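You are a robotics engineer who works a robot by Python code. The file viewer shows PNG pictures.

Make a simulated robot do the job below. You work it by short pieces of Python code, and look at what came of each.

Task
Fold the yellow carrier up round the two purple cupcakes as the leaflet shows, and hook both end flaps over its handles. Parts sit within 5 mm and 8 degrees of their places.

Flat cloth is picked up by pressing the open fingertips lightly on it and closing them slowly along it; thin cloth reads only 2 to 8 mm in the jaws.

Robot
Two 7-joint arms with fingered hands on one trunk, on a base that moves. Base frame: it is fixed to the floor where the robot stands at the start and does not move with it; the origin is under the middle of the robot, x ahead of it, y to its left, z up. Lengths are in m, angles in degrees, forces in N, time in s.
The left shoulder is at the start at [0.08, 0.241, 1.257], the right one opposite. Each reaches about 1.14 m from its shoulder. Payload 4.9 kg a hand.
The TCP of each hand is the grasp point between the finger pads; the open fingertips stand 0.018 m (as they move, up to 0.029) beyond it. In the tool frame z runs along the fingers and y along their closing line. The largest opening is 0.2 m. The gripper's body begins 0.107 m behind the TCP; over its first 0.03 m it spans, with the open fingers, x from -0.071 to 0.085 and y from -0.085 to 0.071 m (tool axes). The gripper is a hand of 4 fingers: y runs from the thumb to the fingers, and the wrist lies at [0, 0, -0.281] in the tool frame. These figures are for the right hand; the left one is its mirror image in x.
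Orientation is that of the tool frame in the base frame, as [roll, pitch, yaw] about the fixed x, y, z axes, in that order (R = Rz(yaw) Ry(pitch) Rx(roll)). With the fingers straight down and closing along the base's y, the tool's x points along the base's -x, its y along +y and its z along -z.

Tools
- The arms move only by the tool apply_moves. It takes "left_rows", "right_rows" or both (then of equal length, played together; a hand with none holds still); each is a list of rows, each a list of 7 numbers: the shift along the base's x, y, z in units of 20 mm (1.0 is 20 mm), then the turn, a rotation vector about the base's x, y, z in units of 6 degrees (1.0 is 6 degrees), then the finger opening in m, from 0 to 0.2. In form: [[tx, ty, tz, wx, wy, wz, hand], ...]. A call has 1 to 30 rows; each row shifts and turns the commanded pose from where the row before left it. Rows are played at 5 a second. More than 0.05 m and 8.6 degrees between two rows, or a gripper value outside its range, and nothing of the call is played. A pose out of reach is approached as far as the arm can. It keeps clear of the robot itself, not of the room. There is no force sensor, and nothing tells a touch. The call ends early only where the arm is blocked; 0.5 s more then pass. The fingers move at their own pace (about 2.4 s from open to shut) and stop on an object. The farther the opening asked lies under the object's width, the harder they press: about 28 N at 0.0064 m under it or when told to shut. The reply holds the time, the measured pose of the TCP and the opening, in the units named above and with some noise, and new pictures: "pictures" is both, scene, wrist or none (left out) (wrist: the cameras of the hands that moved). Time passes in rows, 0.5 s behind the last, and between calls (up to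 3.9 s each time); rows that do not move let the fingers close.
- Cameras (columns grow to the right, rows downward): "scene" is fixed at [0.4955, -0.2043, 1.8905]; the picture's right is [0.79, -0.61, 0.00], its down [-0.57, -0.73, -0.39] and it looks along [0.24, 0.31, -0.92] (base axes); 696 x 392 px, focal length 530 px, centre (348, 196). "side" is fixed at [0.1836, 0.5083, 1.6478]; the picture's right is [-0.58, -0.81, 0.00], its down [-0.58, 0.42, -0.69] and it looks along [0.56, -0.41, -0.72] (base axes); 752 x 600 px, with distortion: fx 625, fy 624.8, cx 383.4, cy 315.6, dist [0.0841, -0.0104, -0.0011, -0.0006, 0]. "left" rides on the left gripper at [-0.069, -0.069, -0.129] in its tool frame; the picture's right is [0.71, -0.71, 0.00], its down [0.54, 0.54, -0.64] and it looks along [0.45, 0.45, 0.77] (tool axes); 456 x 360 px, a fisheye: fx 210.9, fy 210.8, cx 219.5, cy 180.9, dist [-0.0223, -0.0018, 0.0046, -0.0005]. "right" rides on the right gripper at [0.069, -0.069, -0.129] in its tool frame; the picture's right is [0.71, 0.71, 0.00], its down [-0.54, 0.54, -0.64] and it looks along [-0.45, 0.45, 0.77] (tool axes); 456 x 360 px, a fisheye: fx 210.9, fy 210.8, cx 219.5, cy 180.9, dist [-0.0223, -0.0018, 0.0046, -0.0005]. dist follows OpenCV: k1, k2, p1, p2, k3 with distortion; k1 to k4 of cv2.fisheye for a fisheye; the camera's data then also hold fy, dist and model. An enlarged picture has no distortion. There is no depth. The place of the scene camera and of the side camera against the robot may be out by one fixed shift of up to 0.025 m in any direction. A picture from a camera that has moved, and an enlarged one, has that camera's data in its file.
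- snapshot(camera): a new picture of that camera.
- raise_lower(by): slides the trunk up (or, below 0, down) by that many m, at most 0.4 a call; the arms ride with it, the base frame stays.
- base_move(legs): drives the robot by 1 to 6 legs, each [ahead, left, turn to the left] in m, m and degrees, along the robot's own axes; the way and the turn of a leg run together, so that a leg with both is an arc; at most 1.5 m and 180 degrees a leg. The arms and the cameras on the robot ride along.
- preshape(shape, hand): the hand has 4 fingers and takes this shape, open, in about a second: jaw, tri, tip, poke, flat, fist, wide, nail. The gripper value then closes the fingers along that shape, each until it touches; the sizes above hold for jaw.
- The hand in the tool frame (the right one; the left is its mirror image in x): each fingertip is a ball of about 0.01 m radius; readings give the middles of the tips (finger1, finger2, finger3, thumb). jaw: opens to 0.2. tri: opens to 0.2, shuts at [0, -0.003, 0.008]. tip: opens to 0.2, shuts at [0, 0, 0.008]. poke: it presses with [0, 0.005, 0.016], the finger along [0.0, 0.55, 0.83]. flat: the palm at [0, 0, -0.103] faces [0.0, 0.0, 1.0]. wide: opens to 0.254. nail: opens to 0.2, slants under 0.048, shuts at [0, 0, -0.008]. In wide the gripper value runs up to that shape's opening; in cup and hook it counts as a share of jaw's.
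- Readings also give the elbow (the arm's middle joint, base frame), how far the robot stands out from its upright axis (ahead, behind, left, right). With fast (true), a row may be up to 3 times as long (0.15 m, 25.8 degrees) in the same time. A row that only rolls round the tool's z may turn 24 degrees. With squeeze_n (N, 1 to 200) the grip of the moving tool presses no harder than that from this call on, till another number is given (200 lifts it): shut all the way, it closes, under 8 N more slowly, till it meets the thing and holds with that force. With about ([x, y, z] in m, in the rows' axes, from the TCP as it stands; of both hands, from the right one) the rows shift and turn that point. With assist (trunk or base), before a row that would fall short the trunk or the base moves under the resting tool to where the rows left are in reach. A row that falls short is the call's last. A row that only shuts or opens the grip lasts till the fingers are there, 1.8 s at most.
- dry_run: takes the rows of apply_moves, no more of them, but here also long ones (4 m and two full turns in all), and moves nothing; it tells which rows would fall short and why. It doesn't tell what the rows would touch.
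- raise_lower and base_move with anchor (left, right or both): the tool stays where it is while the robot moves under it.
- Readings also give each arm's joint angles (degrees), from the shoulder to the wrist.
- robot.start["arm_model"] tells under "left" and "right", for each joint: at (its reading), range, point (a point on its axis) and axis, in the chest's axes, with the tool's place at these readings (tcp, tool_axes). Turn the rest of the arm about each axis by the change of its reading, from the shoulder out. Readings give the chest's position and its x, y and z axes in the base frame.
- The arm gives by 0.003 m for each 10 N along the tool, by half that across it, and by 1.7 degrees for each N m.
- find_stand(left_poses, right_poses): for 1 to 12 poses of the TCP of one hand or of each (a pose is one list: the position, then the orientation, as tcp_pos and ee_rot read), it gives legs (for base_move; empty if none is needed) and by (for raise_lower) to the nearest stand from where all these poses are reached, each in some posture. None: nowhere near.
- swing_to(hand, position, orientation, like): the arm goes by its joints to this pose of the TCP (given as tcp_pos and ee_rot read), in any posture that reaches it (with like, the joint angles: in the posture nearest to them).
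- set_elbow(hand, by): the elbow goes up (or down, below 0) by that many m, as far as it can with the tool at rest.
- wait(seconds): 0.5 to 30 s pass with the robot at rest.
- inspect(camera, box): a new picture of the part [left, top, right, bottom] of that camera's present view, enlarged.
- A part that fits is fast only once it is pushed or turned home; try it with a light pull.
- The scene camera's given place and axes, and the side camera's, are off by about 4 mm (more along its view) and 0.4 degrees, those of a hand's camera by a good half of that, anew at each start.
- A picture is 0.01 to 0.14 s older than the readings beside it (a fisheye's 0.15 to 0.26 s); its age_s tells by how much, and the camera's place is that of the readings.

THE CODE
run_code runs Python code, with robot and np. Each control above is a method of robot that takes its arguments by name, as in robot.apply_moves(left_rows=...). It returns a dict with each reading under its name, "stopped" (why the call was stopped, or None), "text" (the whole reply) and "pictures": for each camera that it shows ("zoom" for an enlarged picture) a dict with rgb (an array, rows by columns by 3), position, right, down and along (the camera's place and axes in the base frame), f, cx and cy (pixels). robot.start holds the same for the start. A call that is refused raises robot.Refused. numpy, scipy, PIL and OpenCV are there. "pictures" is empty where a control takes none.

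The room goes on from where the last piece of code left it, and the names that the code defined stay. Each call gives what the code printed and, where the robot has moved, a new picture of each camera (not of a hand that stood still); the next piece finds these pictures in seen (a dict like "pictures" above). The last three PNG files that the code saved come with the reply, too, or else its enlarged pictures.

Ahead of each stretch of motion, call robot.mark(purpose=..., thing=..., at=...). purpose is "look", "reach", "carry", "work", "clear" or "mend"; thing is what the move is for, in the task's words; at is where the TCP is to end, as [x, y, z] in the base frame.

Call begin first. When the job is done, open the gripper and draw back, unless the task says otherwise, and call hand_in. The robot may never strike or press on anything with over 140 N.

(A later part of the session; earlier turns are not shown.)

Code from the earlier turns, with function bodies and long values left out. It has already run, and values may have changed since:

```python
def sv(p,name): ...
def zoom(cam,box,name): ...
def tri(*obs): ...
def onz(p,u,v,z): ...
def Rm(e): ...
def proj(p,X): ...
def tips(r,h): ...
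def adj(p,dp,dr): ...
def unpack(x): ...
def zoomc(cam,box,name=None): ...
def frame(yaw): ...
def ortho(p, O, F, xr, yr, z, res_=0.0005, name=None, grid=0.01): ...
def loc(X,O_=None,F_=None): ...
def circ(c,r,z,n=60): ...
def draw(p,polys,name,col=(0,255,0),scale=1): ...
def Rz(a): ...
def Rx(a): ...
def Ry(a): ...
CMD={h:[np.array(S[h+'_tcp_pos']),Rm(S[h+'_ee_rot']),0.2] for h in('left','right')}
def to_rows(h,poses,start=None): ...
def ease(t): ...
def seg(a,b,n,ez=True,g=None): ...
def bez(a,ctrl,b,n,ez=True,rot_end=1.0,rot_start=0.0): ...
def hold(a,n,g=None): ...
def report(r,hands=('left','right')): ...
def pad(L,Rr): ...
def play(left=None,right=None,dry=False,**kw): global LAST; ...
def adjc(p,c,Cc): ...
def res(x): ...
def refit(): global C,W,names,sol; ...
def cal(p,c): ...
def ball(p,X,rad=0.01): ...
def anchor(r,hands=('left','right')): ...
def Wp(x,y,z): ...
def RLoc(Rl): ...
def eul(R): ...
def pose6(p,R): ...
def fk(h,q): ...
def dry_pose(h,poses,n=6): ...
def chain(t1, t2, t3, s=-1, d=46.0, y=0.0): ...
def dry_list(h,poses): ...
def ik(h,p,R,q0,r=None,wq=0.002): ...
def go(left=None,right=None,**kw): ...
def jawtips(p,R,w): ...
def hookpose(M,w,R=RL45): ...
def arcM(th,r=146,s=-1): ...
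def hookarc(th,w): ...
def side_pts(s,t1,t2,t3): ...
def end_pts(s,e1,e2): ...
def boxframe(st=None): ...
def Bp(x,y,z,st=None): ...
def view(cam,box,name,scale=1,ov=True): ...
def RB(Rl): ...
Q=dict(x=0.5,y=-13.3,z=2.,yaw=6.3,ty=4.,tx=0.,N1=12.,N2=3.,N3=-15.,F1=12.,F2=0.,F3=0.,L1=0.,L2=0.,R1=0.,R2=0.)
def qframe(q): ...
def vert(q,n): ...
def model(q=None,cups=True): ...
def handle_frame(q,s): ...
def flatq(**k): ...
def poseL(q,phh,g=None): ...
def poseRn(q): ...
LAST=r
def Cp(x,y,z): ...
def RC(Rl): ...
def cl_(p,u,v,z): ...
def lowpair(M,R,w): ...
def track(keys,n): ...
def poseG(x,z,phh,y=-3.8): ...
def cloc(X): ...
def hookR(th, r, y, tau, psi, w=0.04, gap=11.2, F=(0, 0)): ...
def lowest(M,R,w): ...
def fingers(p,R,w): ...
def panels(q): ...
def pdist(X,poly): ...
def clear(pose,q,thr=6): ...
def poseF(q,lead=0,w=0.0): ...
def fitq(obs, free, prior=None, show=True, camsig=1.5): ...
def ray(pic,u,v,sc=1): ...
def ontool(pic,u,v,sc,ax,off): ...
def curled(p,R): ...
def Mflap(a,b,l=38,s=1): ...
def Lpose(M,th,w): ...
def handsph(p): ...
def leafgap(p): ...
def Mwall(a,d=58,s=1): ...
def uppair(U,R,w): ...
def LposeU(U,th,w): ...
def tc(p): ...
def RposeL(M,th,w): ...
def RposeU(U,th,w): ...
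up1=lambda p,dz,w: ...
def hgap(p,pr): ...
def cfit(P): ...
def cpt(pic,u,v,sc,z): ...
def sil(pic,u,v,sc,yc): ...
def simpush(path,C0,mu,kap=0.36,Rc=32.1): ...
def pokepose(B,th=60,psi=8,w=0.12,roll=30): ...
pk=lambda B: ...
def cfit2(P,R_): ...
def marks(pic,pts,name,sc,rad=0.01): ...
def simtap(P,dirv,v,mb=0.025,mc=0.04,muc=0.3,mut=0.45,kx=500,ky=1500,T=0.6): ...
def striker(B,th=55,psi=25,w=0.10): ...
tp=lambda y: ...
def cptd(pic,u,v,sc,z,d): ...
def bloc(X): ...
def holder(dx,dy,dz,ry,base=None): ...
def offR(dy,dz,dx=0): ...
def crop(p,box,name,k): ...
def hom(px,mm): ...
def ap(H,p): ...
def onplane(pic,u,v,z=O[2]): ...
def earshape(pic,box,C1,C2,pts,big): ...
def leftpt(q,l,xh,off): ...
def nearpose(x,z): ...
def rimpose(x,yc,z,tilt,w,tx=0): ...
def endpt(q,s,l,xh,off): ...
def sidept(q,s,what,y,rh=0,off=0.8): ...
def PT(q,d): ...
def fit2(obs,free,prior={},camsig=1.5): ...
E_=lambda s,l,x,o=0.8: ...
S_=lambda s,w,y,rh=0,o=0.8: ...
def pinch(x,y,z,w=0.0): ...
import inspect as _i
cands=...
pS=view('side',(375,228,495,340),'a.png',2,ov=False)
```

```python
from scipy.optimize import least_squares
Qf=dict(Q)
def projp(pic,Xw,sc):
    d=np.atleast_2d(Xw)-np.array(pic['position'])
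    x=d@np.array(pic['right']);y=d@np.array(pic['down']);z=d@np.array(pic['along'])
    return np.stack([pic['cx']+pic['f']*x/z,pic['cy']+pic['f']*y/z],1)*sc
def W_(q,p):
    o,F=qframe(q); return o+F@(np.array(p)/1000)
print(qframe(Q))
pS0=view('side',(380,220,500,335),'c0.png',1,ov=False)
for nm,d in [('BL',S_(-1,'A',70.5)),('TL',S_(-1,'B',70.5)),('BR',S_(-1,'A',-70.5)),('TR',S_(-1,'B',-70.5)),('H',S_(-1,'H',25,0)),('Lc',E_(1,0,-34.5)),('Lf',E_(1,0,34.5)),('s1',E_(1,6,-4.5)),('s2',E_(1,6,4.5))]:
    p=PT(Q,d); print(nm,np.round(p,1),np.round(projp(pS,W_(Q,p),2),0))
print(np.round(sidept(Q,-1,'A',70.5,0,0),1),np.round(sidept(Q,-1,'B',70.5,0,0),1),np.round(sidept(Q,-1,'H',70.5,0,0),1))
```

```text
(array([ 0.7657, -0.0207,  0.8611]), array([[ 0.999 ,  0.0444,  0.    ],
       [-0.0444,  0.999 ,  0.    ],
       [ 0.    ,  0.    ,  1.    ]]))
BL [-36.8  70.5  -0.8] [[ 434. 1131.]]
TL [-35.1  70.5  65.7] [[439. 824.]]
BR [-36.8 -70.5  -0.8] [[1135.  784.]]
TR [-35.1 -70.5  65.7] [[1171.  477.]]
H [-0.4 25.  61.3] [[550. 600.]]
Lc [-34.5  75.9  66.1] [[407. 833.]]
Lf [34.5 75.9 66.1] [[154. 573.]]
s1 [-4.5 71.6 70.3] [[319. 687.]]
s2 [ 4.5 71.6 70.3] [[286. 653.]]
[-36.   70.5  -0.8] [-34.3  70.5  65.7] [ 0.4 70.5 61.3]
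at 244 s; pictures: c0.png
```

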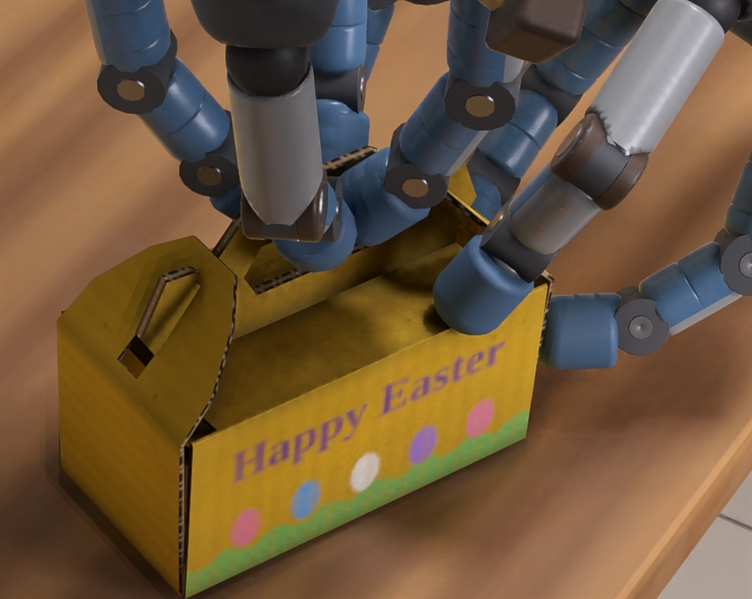

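```python
def fit3(pic,pts,line,free,prior,q0=None,sc=2,show=True):
    q0=dict(q0 or Qf)
    def f(x):
        q=dict(q0); q.update(zip(free,x)); r=[]
        for d,u,v in pts:
            r+=list((projp(pic,W_(q,PT(q,d)),sc)[0]-[u,v])/2.0)
        if line:
            a=projp(pic,W_(q,PT(q,S_(-1,'H',60,0.8))),sc)[0]; b=projp(pic,W_(q,PT(q,S_(-1,'H',-60,0.8))),sc)[0]
            n=np.array([-(b-a)[1],(b-a)[0]]); n/=np.linalg.norm(n)
            for u,v in line: r.append(n@(np.array([u,v])-a)/2.0)
        # right bottom edge on the table
        r.append(((W_(q,[0,-70.5,0])[2]-W_(Qf,[0,-70.5,0])[2])*1000)/0.3)
        for k,(m,s) in prior.items(): r.append((q[k]-m)/s)
        return np.array(r)
    s=least_squares(f,[q0[k] for k in free]); q=dict(q0); q.update(zip(free,s.x))
    if show:
        print({k:round(q[k],1) for k in free},'rms',round(float(np.sqrt(np.mean(s.fun**2))),2))
        print('   crease',np.round(sidept(q,-1,'H',0,0,0),1),'dip',round(q['N1']+q['N2']-180,1),'left end lift',round((W_(q,[0,70.5,0])[2]-W_(Qf,[0,70.5,0])[2])*1000,1),'res',np.round(s.fun,1))
    return q
fr=['x','y','z','yaw','tx','N1','N2','L1','L2']
def PTS(BL,TL,BR,TR,Lc,Lf,s1,s2):
    return [(S_(-1,'A',70.5),*BL),(S_(-1,'B',70.5),*TL),(S_(-1,'A',-70.5),*BR),(S_(-1,'B',-70.5),*TR),(E_(1,0,-34.5),*Lc),(E_(1,0,34.5),*Lf),(E_(1,6,-4.5),*s1),(E_(1,6,4.5),*s2)]
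q1=fit3(pS0,PTS((376,1174),(391,852),(1055,868),(1096,554),(363,864),(117,620),(277,728),(238,692)),[(470,661),(918,478)],fr,{'L2':(50,5)})
q2=fit3(pS,PTS((415,1143),(429,825),(1112,814),(1155,499),(403,833),(153,577),(316,692),(276,651)),[(515,610),(971,415)],fr,{'L2':(48,5)})
```

```text
{'x': np.float64(-33.5), 'y': np.float64(8.1), 'z': np.float64(4.3), 'yaw': np.float64(-10.4), 'tx': np.float64(3.6), 'N1': np.float64(93.5), 'N2': np.float64(96.2), 'L1': np.float64(85.2), 'L2': np.float64(44.2)} rms 1.23
   crease [ 2.6  0.  59.6] dip 9.8 left end lift 8.8 res [-1.3 -0.1 -0.1 -0.3 -0.4  0.1  1.2 -1.   0.9  3.2 -1.7 -2.  -0.9 -0.8  2.2  0.7 -0.2  0.2 -0.3 -1.2]
{'x': np.float64(-34.6), 'y': np.float64(10.1), 'z': np.float64(2.5), 'yaw': np.float64(-10.3), 'tx': np.float64(2.2), 'N1': np.float64(92.3), 'N2': np.float64(94.4), 'L1': np.float64(86.7), 'L2': np.float64(44.6)} rms 1.23
   crease [ 1.5  0.  61.5] dip 6.8 left end lift 5.3 res [-0.5  1.1 -0.5  0.   0.8  0.2  0.9 -0.5  1.3  1.1 -2.7 -1.6 -1.1 -2.2  2.   1.3 -0.8  0.8 -0.6 -0.7]
at 244 s; pictures: none, as the robot has not moved
```

```python
a=CMD['right']; b=RposeU([-0.3,-35.3,58.7],42,0.074)
al=CMD['left']; bl=pinch(-1.6,3.4,115.6)
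r=go(left=seg(al,bl,5)+hold(bl,3),right=seg(a,b,5)+hold(b,3))
pS=view('side',(375,228,495,340),'a.png',2,ov=False)
view('right',(130,50,310,210),'b.png',3,ov=False)
```

```text
t 245.2 stopped None
left [ 0.7646 -0.0185  0.9779] [174.3, 5.7, 42.8] err mm [ 0.3 -2.4 -6.7] deg [-0.1  0.   0. ] w 0.0091 jaw
   tips [[-0.0103, -0.0008, 0.0069], [0.0018, 0.0105, 0.0058], [0.0119, 0.0017, 0.0078], [-0.0007, -0.0115, 0.0052]] q [27.8, 82.0, -82.2, 106.1, 86.4, -91.7, 30.5]
right [ 0.7635 -0.0868  0.9163] [-145.6, -29.4, 32.8] err mm [ 1.  -0.9 12.8] deg [ 2.  -0.  -0.3] w 0.0786 jaw
   tips [[0.0512, -0.0032, 0.0084], [-0.001, 0.0385, 0.006], [-0.0389, 0.0004, 0.005], [0.0006, -0.0504, 0.0082]] q [59.9, 66.3, -89.7, 112.5, 95.3, -64.0, 94.4]
at 245 s; pictures: scene, side, a.png, b.png
```

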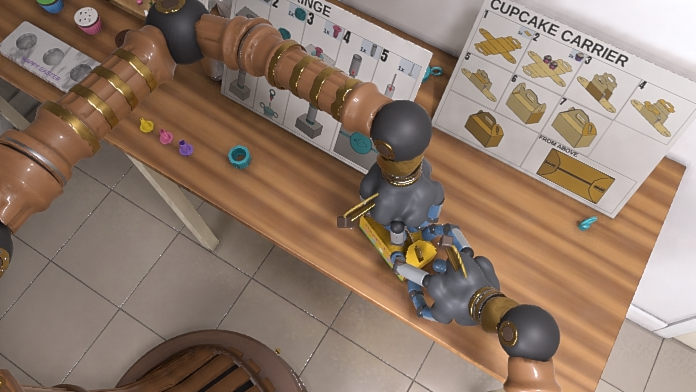

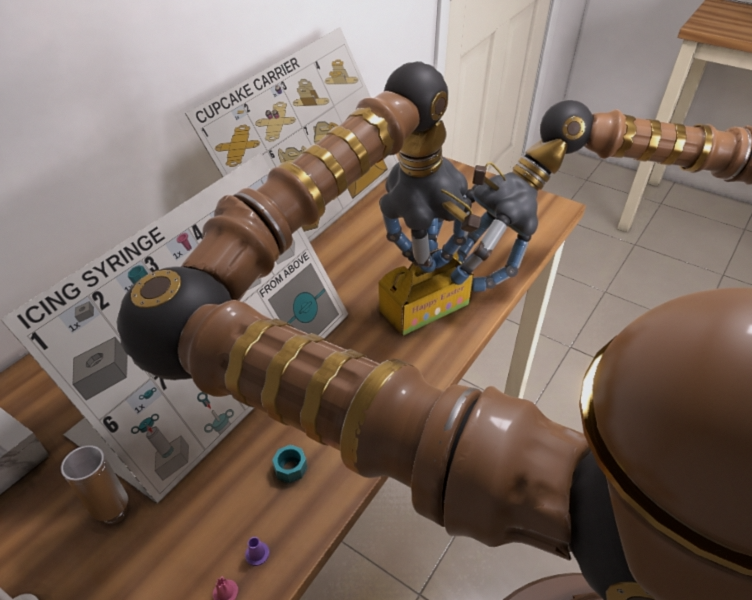

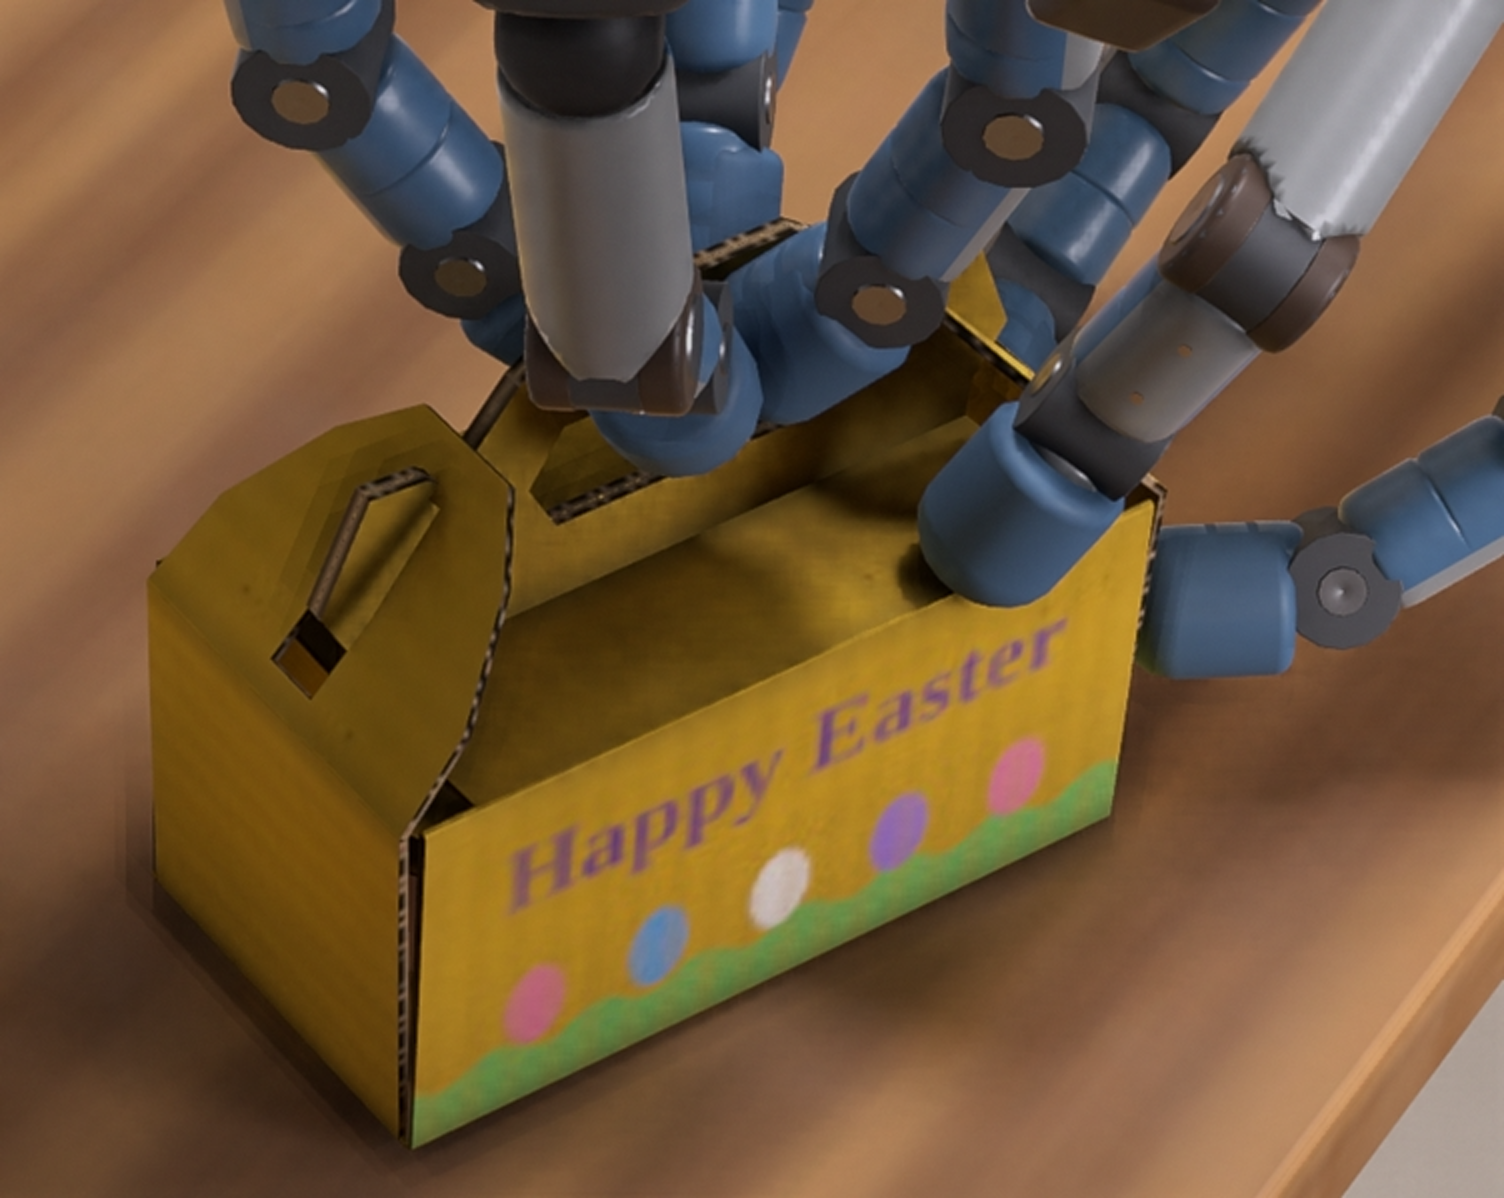

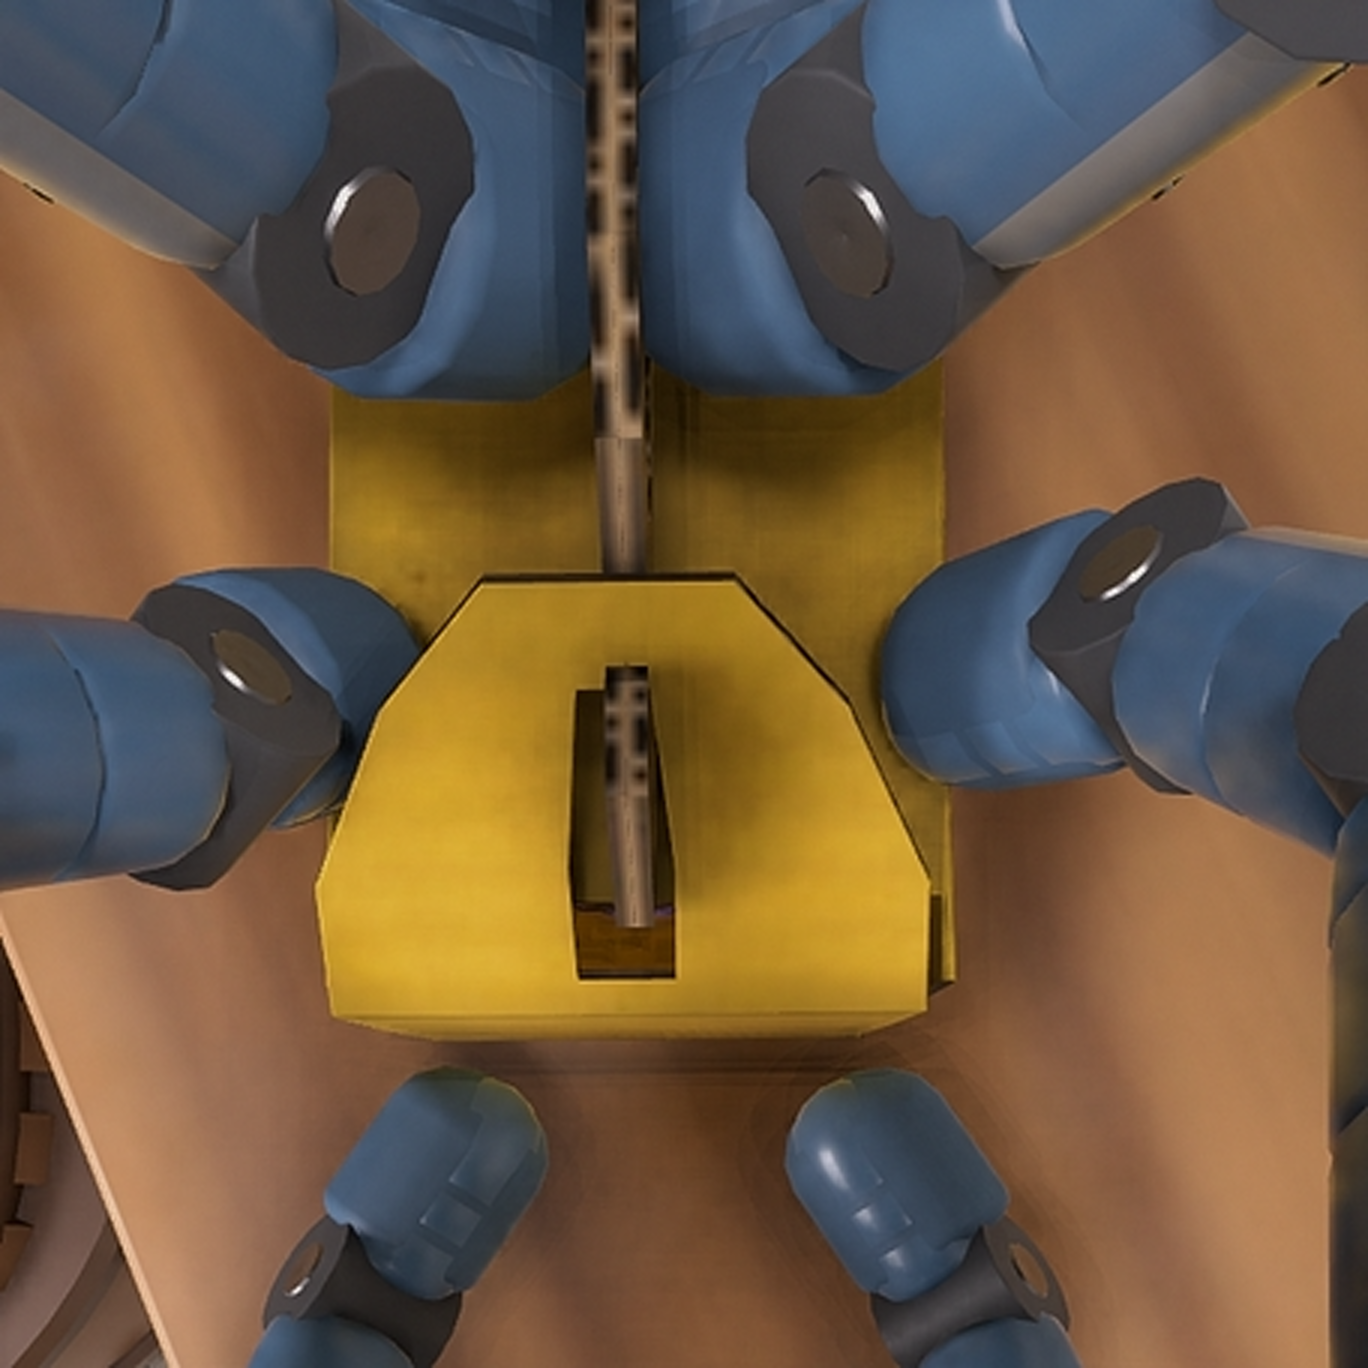

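```python
al=CMD['left']; bl=pinch(-1.8,4.4,118.2)
r=go(left=seg(al,bl,5)+hold(bl,3))
for k in ['right_tcp_pos','right_ee_rot','right_grip_width','right_fingertips']: print(k,LAST[k])
pS=view('side',(375,228,495,340),'a.png',2,ov=False)
view('right',(130,50,310,210),'b.png',3,ov=False)
```

```text
t 246.9 stopped None
left [ 0.7634 -0.0167  0.979 ] [174.4, 5.8, 42.7] err mm [-0.8 -1.6 -8.2] deg [-0.   0.2 -0.1] w 0.0091 jaw
   tips [[-0.0103, -0.0008, 0.0069], [0.0018, 0.0105, 0.0058], [0.0119, 0.0017, 0.0078], [-0.0005, -0.0114, 0.0062]] q [27.8, 82.1, -82.1, 106.3, 86.5, -91.9, 30.7]
right_tcp_pos [0.7643, -0.0865, 0.9155]
right_ee_rot [-145.4, -29.2, 32.9]
right_grip_width 0.0787
right_fingertips [[0.0512, -0.0032, 0.0084], [-0.001, 0.0385, 0.006], [-0.0389, 0.0004, 0.005], [0.0006, -0.0504, 0.0082]]
at 247 s; pictures: scene, side, a.png, b.png
```

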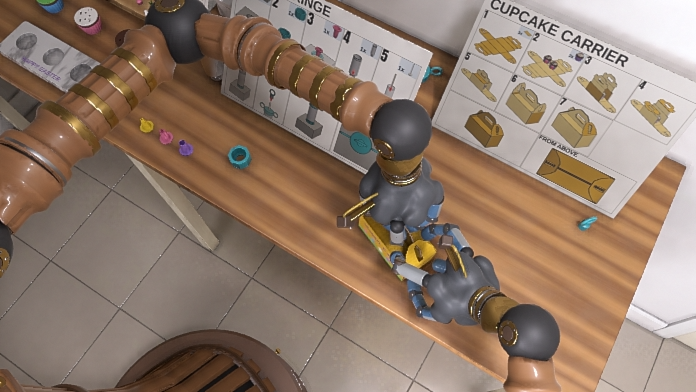

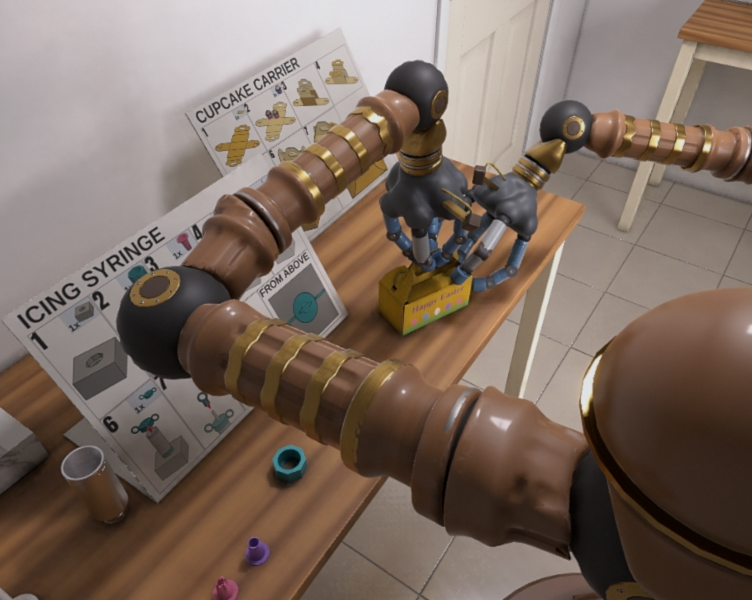

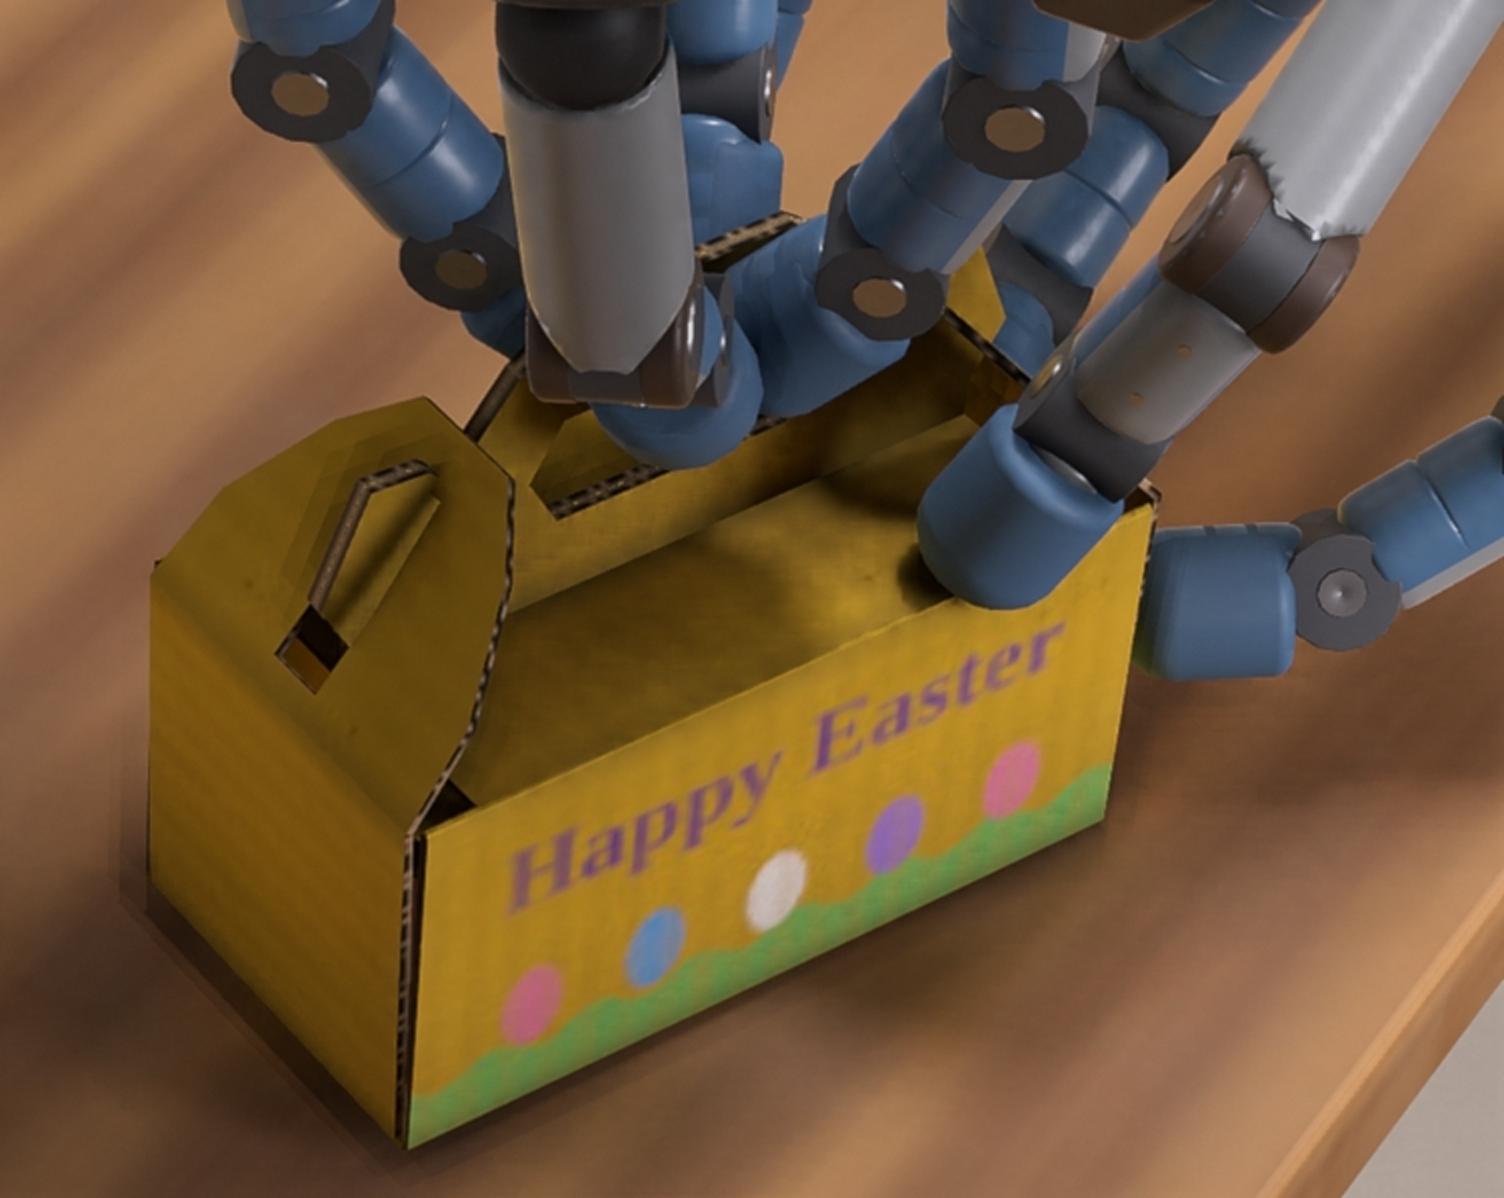

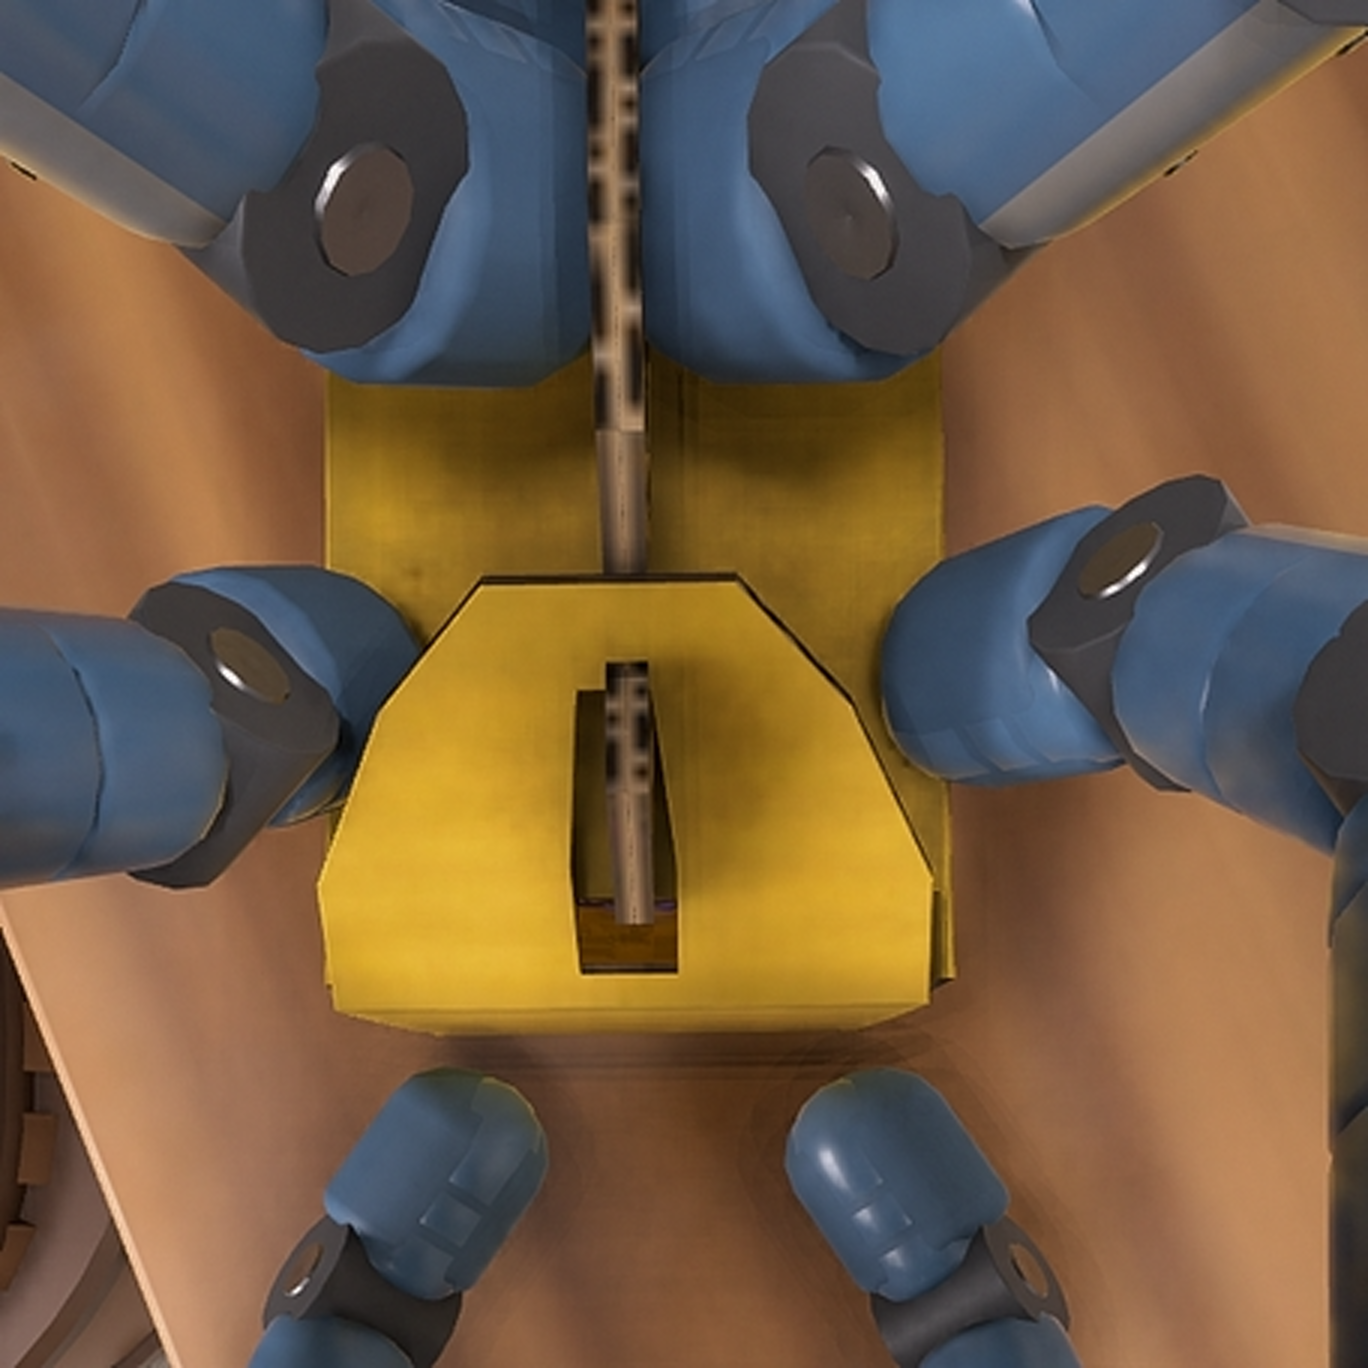

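```python
q3=fit3(pS,PTS((409,1151),(427,830),(1103,820),(1149,506),(406,835),(151,578),(316,694),(276,653)),[(512,612),(963,417)],fr,{'L2':(46,5)})
view('side',(378,258,425,335),'a.png',2,ov=False)
view('side',(440,238,480,290),'b.png',2,ov=False)
view('left',(120,40,330,250),'c.png',3,ov=False)
```

```text
{'x': np.float64(-35.1), 'y': np.float64(12.8), 'z': np.float64(3.2), 'yaw': np.float64(-9.8), 'tx': np.float64(2.7), 'N1': np.float64(92.1), 'N2': np.float64(93.3), 'L1': np.float64(87.6), 'L2': np.float64(42.3)} rms 1.08
   crease [ 1.3  0.  62.4] dip 5.4 left end lift 6.5 res [-0.5  0.4 -0.5  0.3  0.5  0.5  0.8 -0.9  1.   1.  -2.4 -0.8 -0.9 -2.3  1.9  1.3 -0.4  0.4 -0.4 -0.7]
at 247 s; pictures: a.png, b.png, c.png
```

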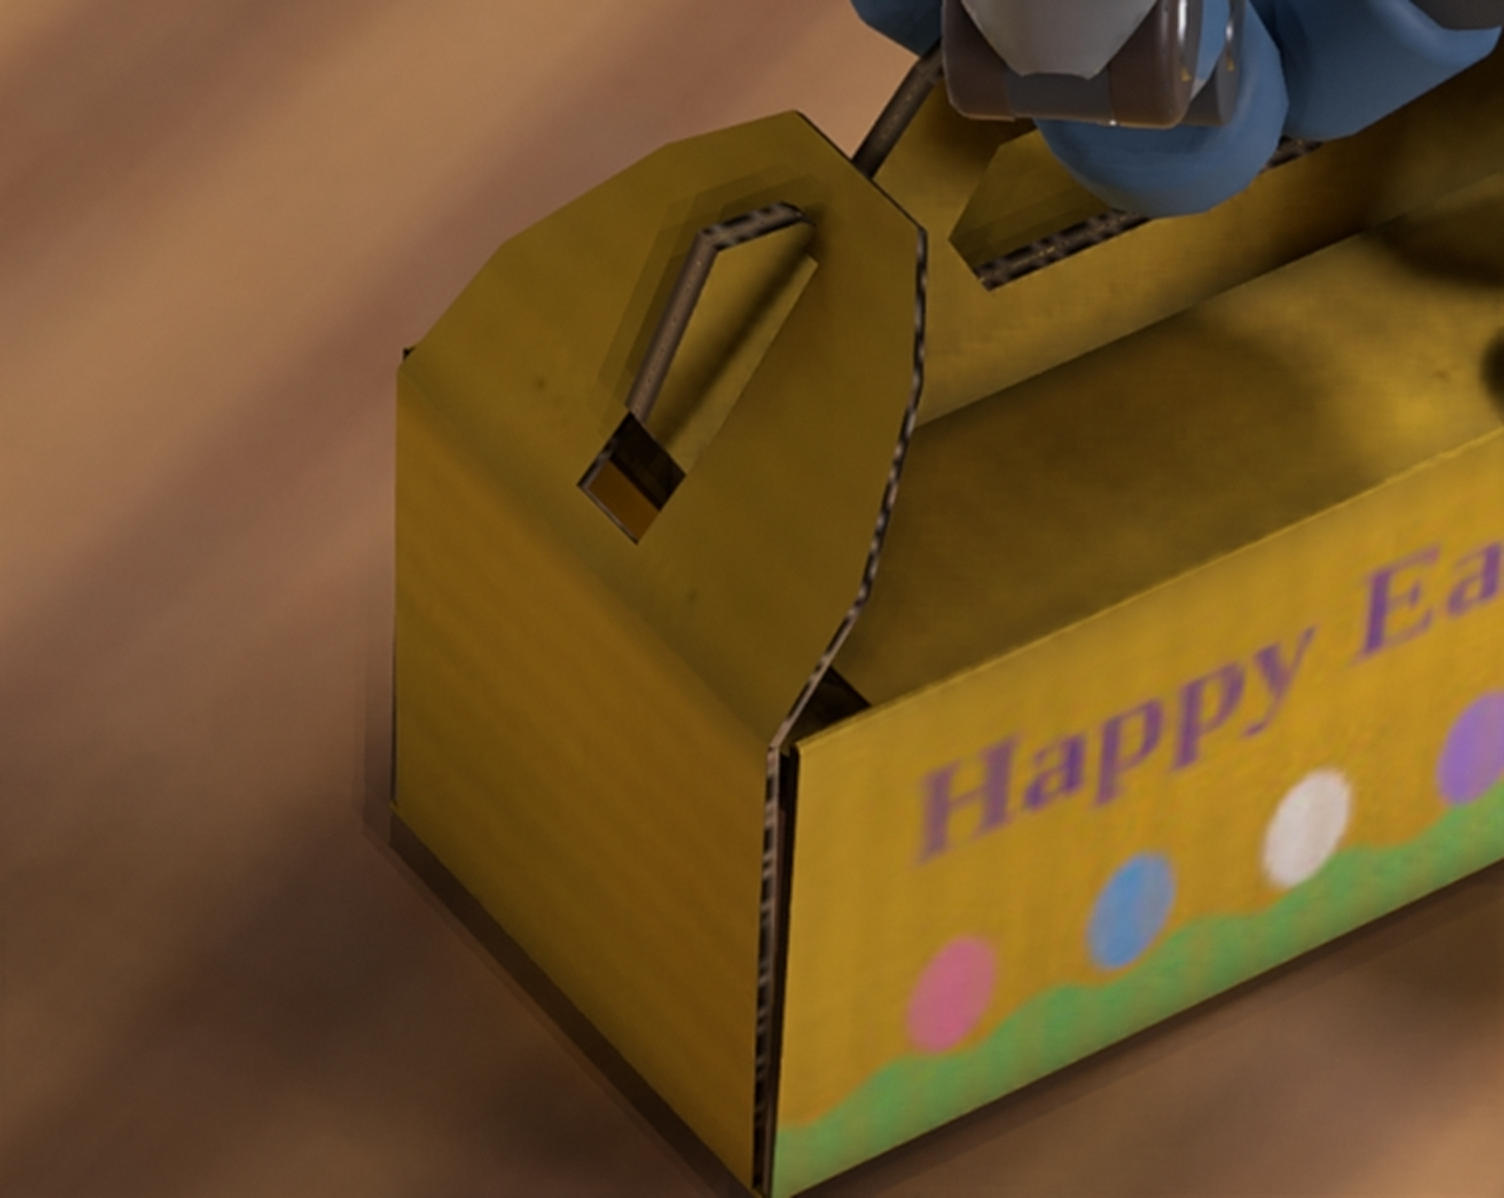

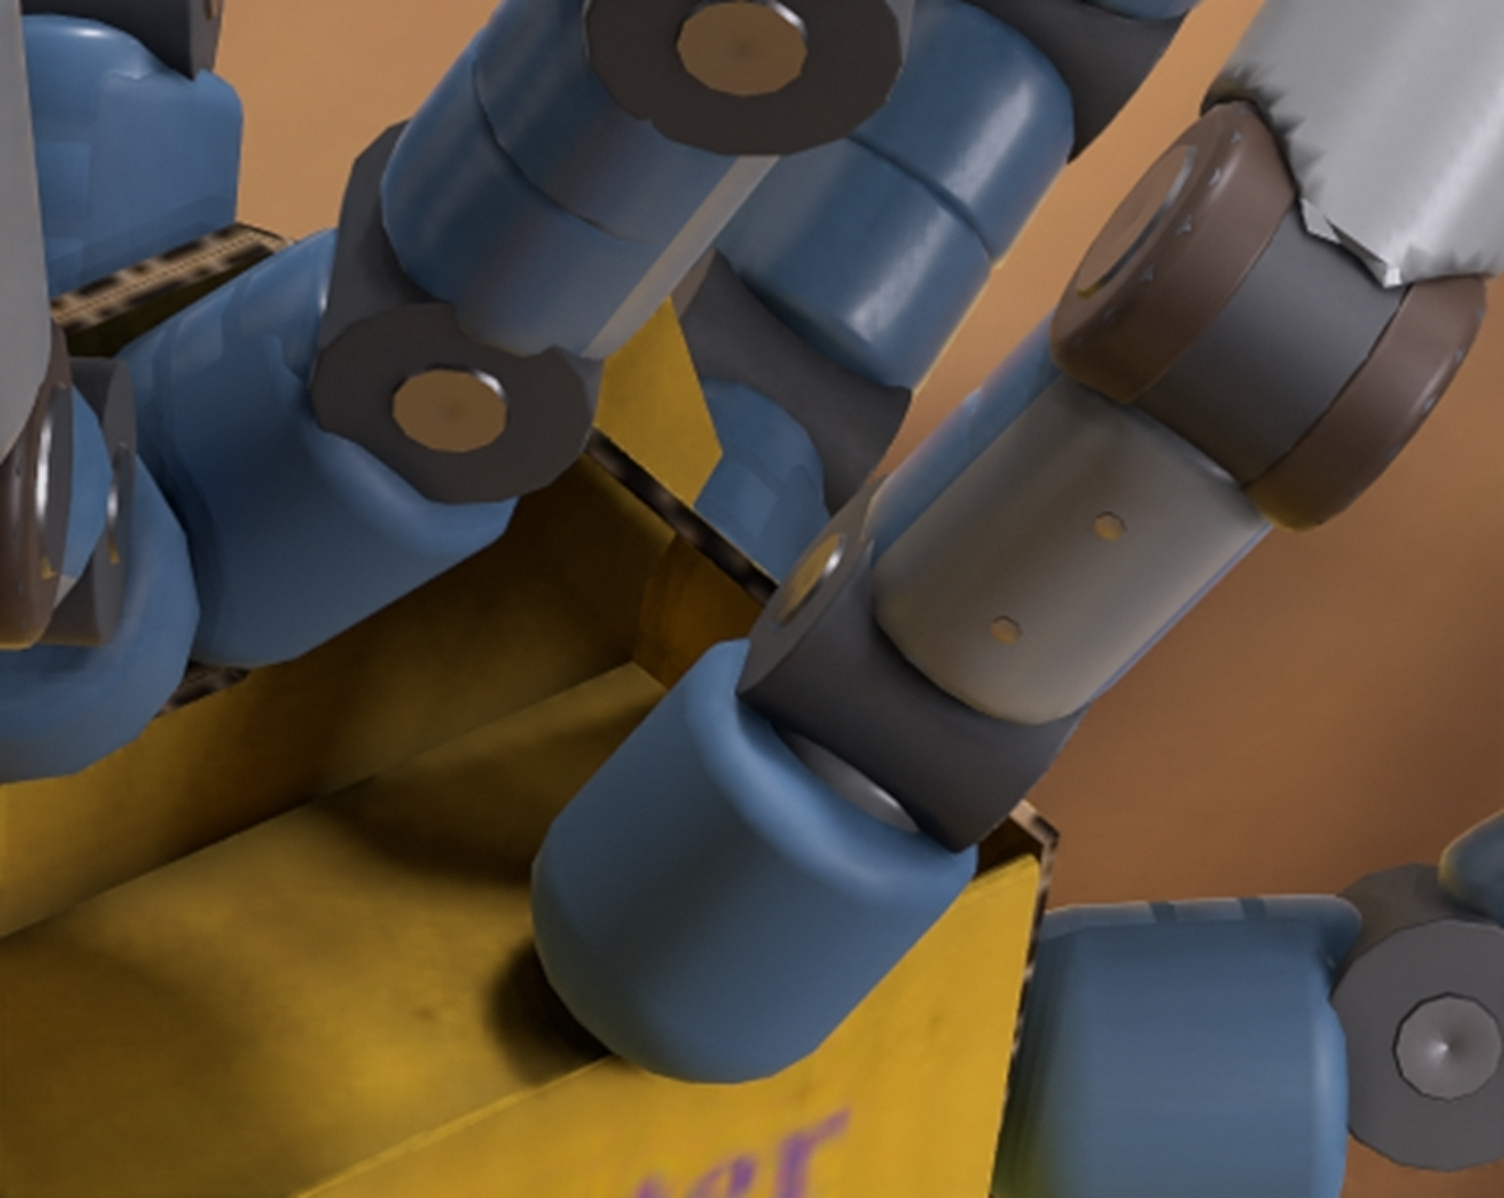

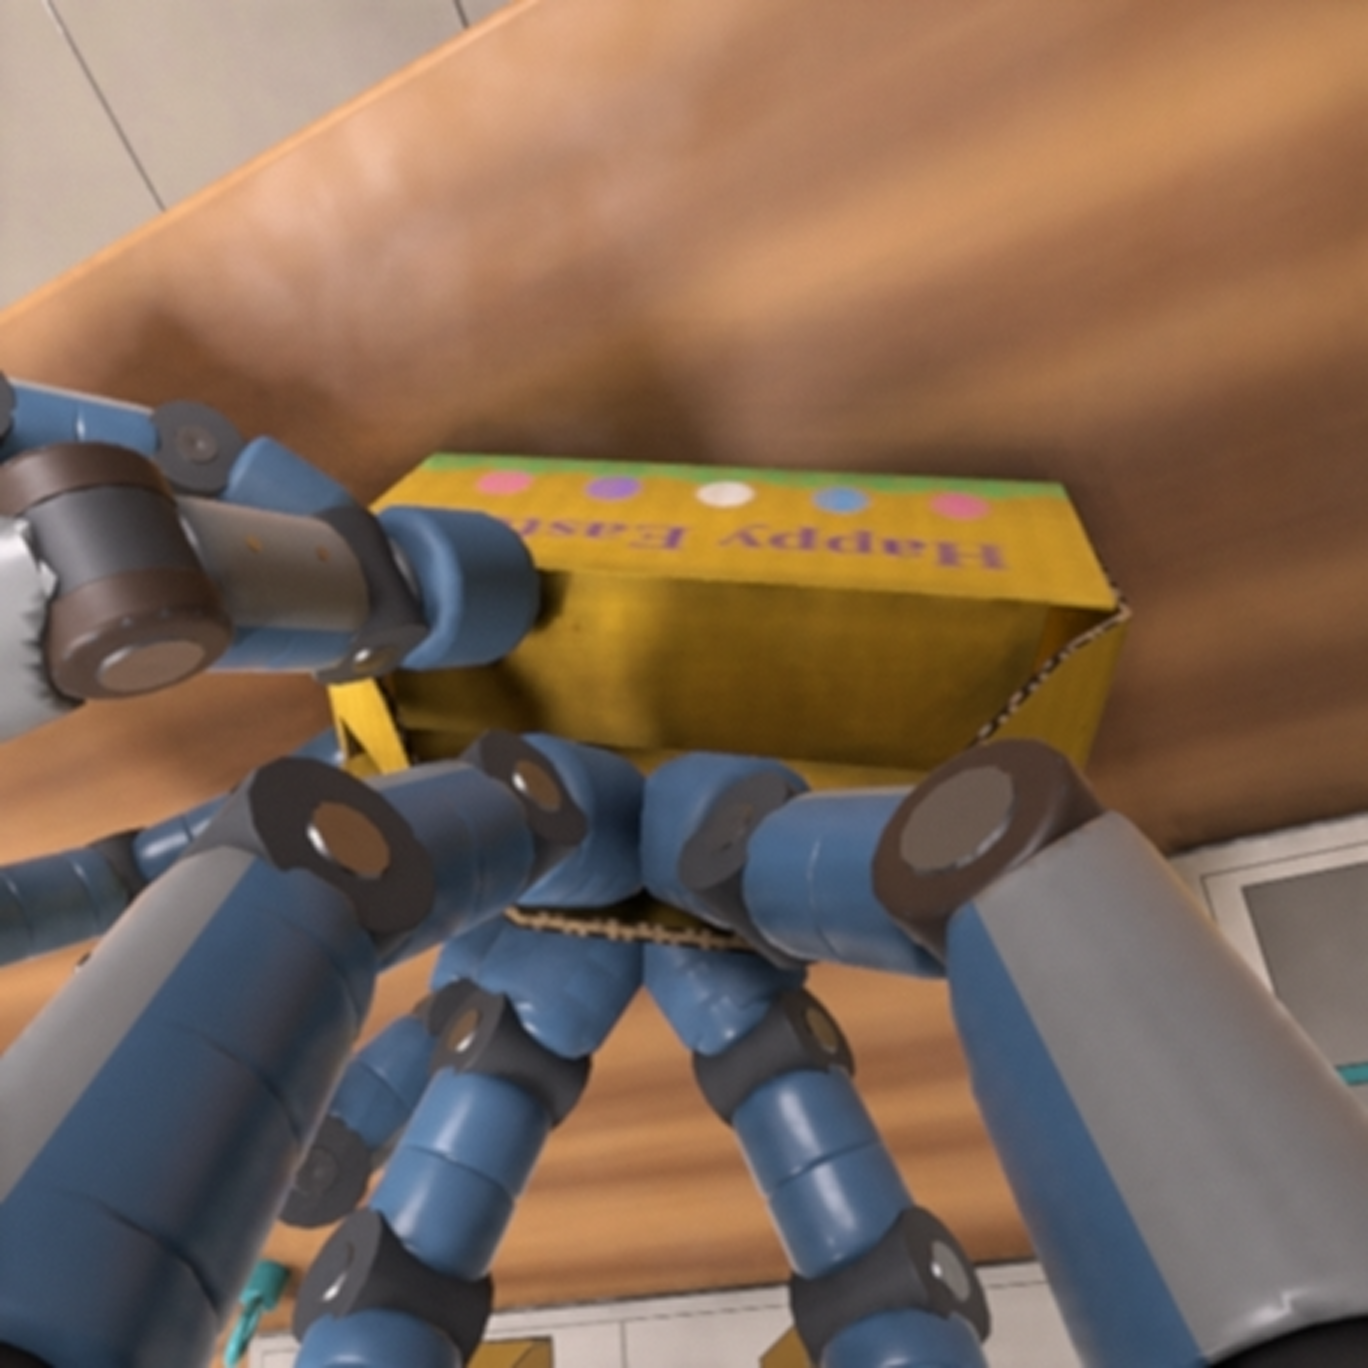

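```python
al=CMD['left']; bl=pinch(-2.0,6.2,121.0)
a=CMD['right']; b=RposeU([-0.4,-34.8,57.7],42,0.074)
r=go(left=seg(al,bl,6)+hold(bl,3),right=seg(a,b,6)+hold(b,3))
pS=view('side',(375,228,495,340),'a.png',2,ov=False)
view('right',(130,50,310,210),'b.png',3,ov=False)
```

```text
t 248.8 stopped None
left [ 0.7634 -0.0158  0.982 ] [174.3, 5.9, 42.8] err mm [-0.6 -2.5 -8. ] deg [-0.2  0.2  0. ] w 0.0091 jaw
   tips [[-0.0103, -0.0008, 0.0069], [0.0018, 0.0105, 0.0058], [0.0119, 0.0017, 0.0078], [-0.0005, -0.0114, 0.0062]] q [27.9, 82.2, -81.9, 106.2, 86.7, -92.0, 30.5]
right [ 0.7641 -0.086   0.9151] [-145.3, -29.1, 32.7] err mm [ 1.6 -0.6 12.6] deg [ 2.1  0.4 -0.3] w 0.0788 jaw
   tips [[0.051, -0.0039, 0.0084], [-0.001, 0.0385, 0.006], [-0.0389, 0.0004, 0.005], [0.0003, -0.052, 0.0078]] q [59.8, 66.3, -89.7, 112.4, 95.5, -64.0, 94.4]
at 249 s; pictures: scene, side, a.png, b.png
```

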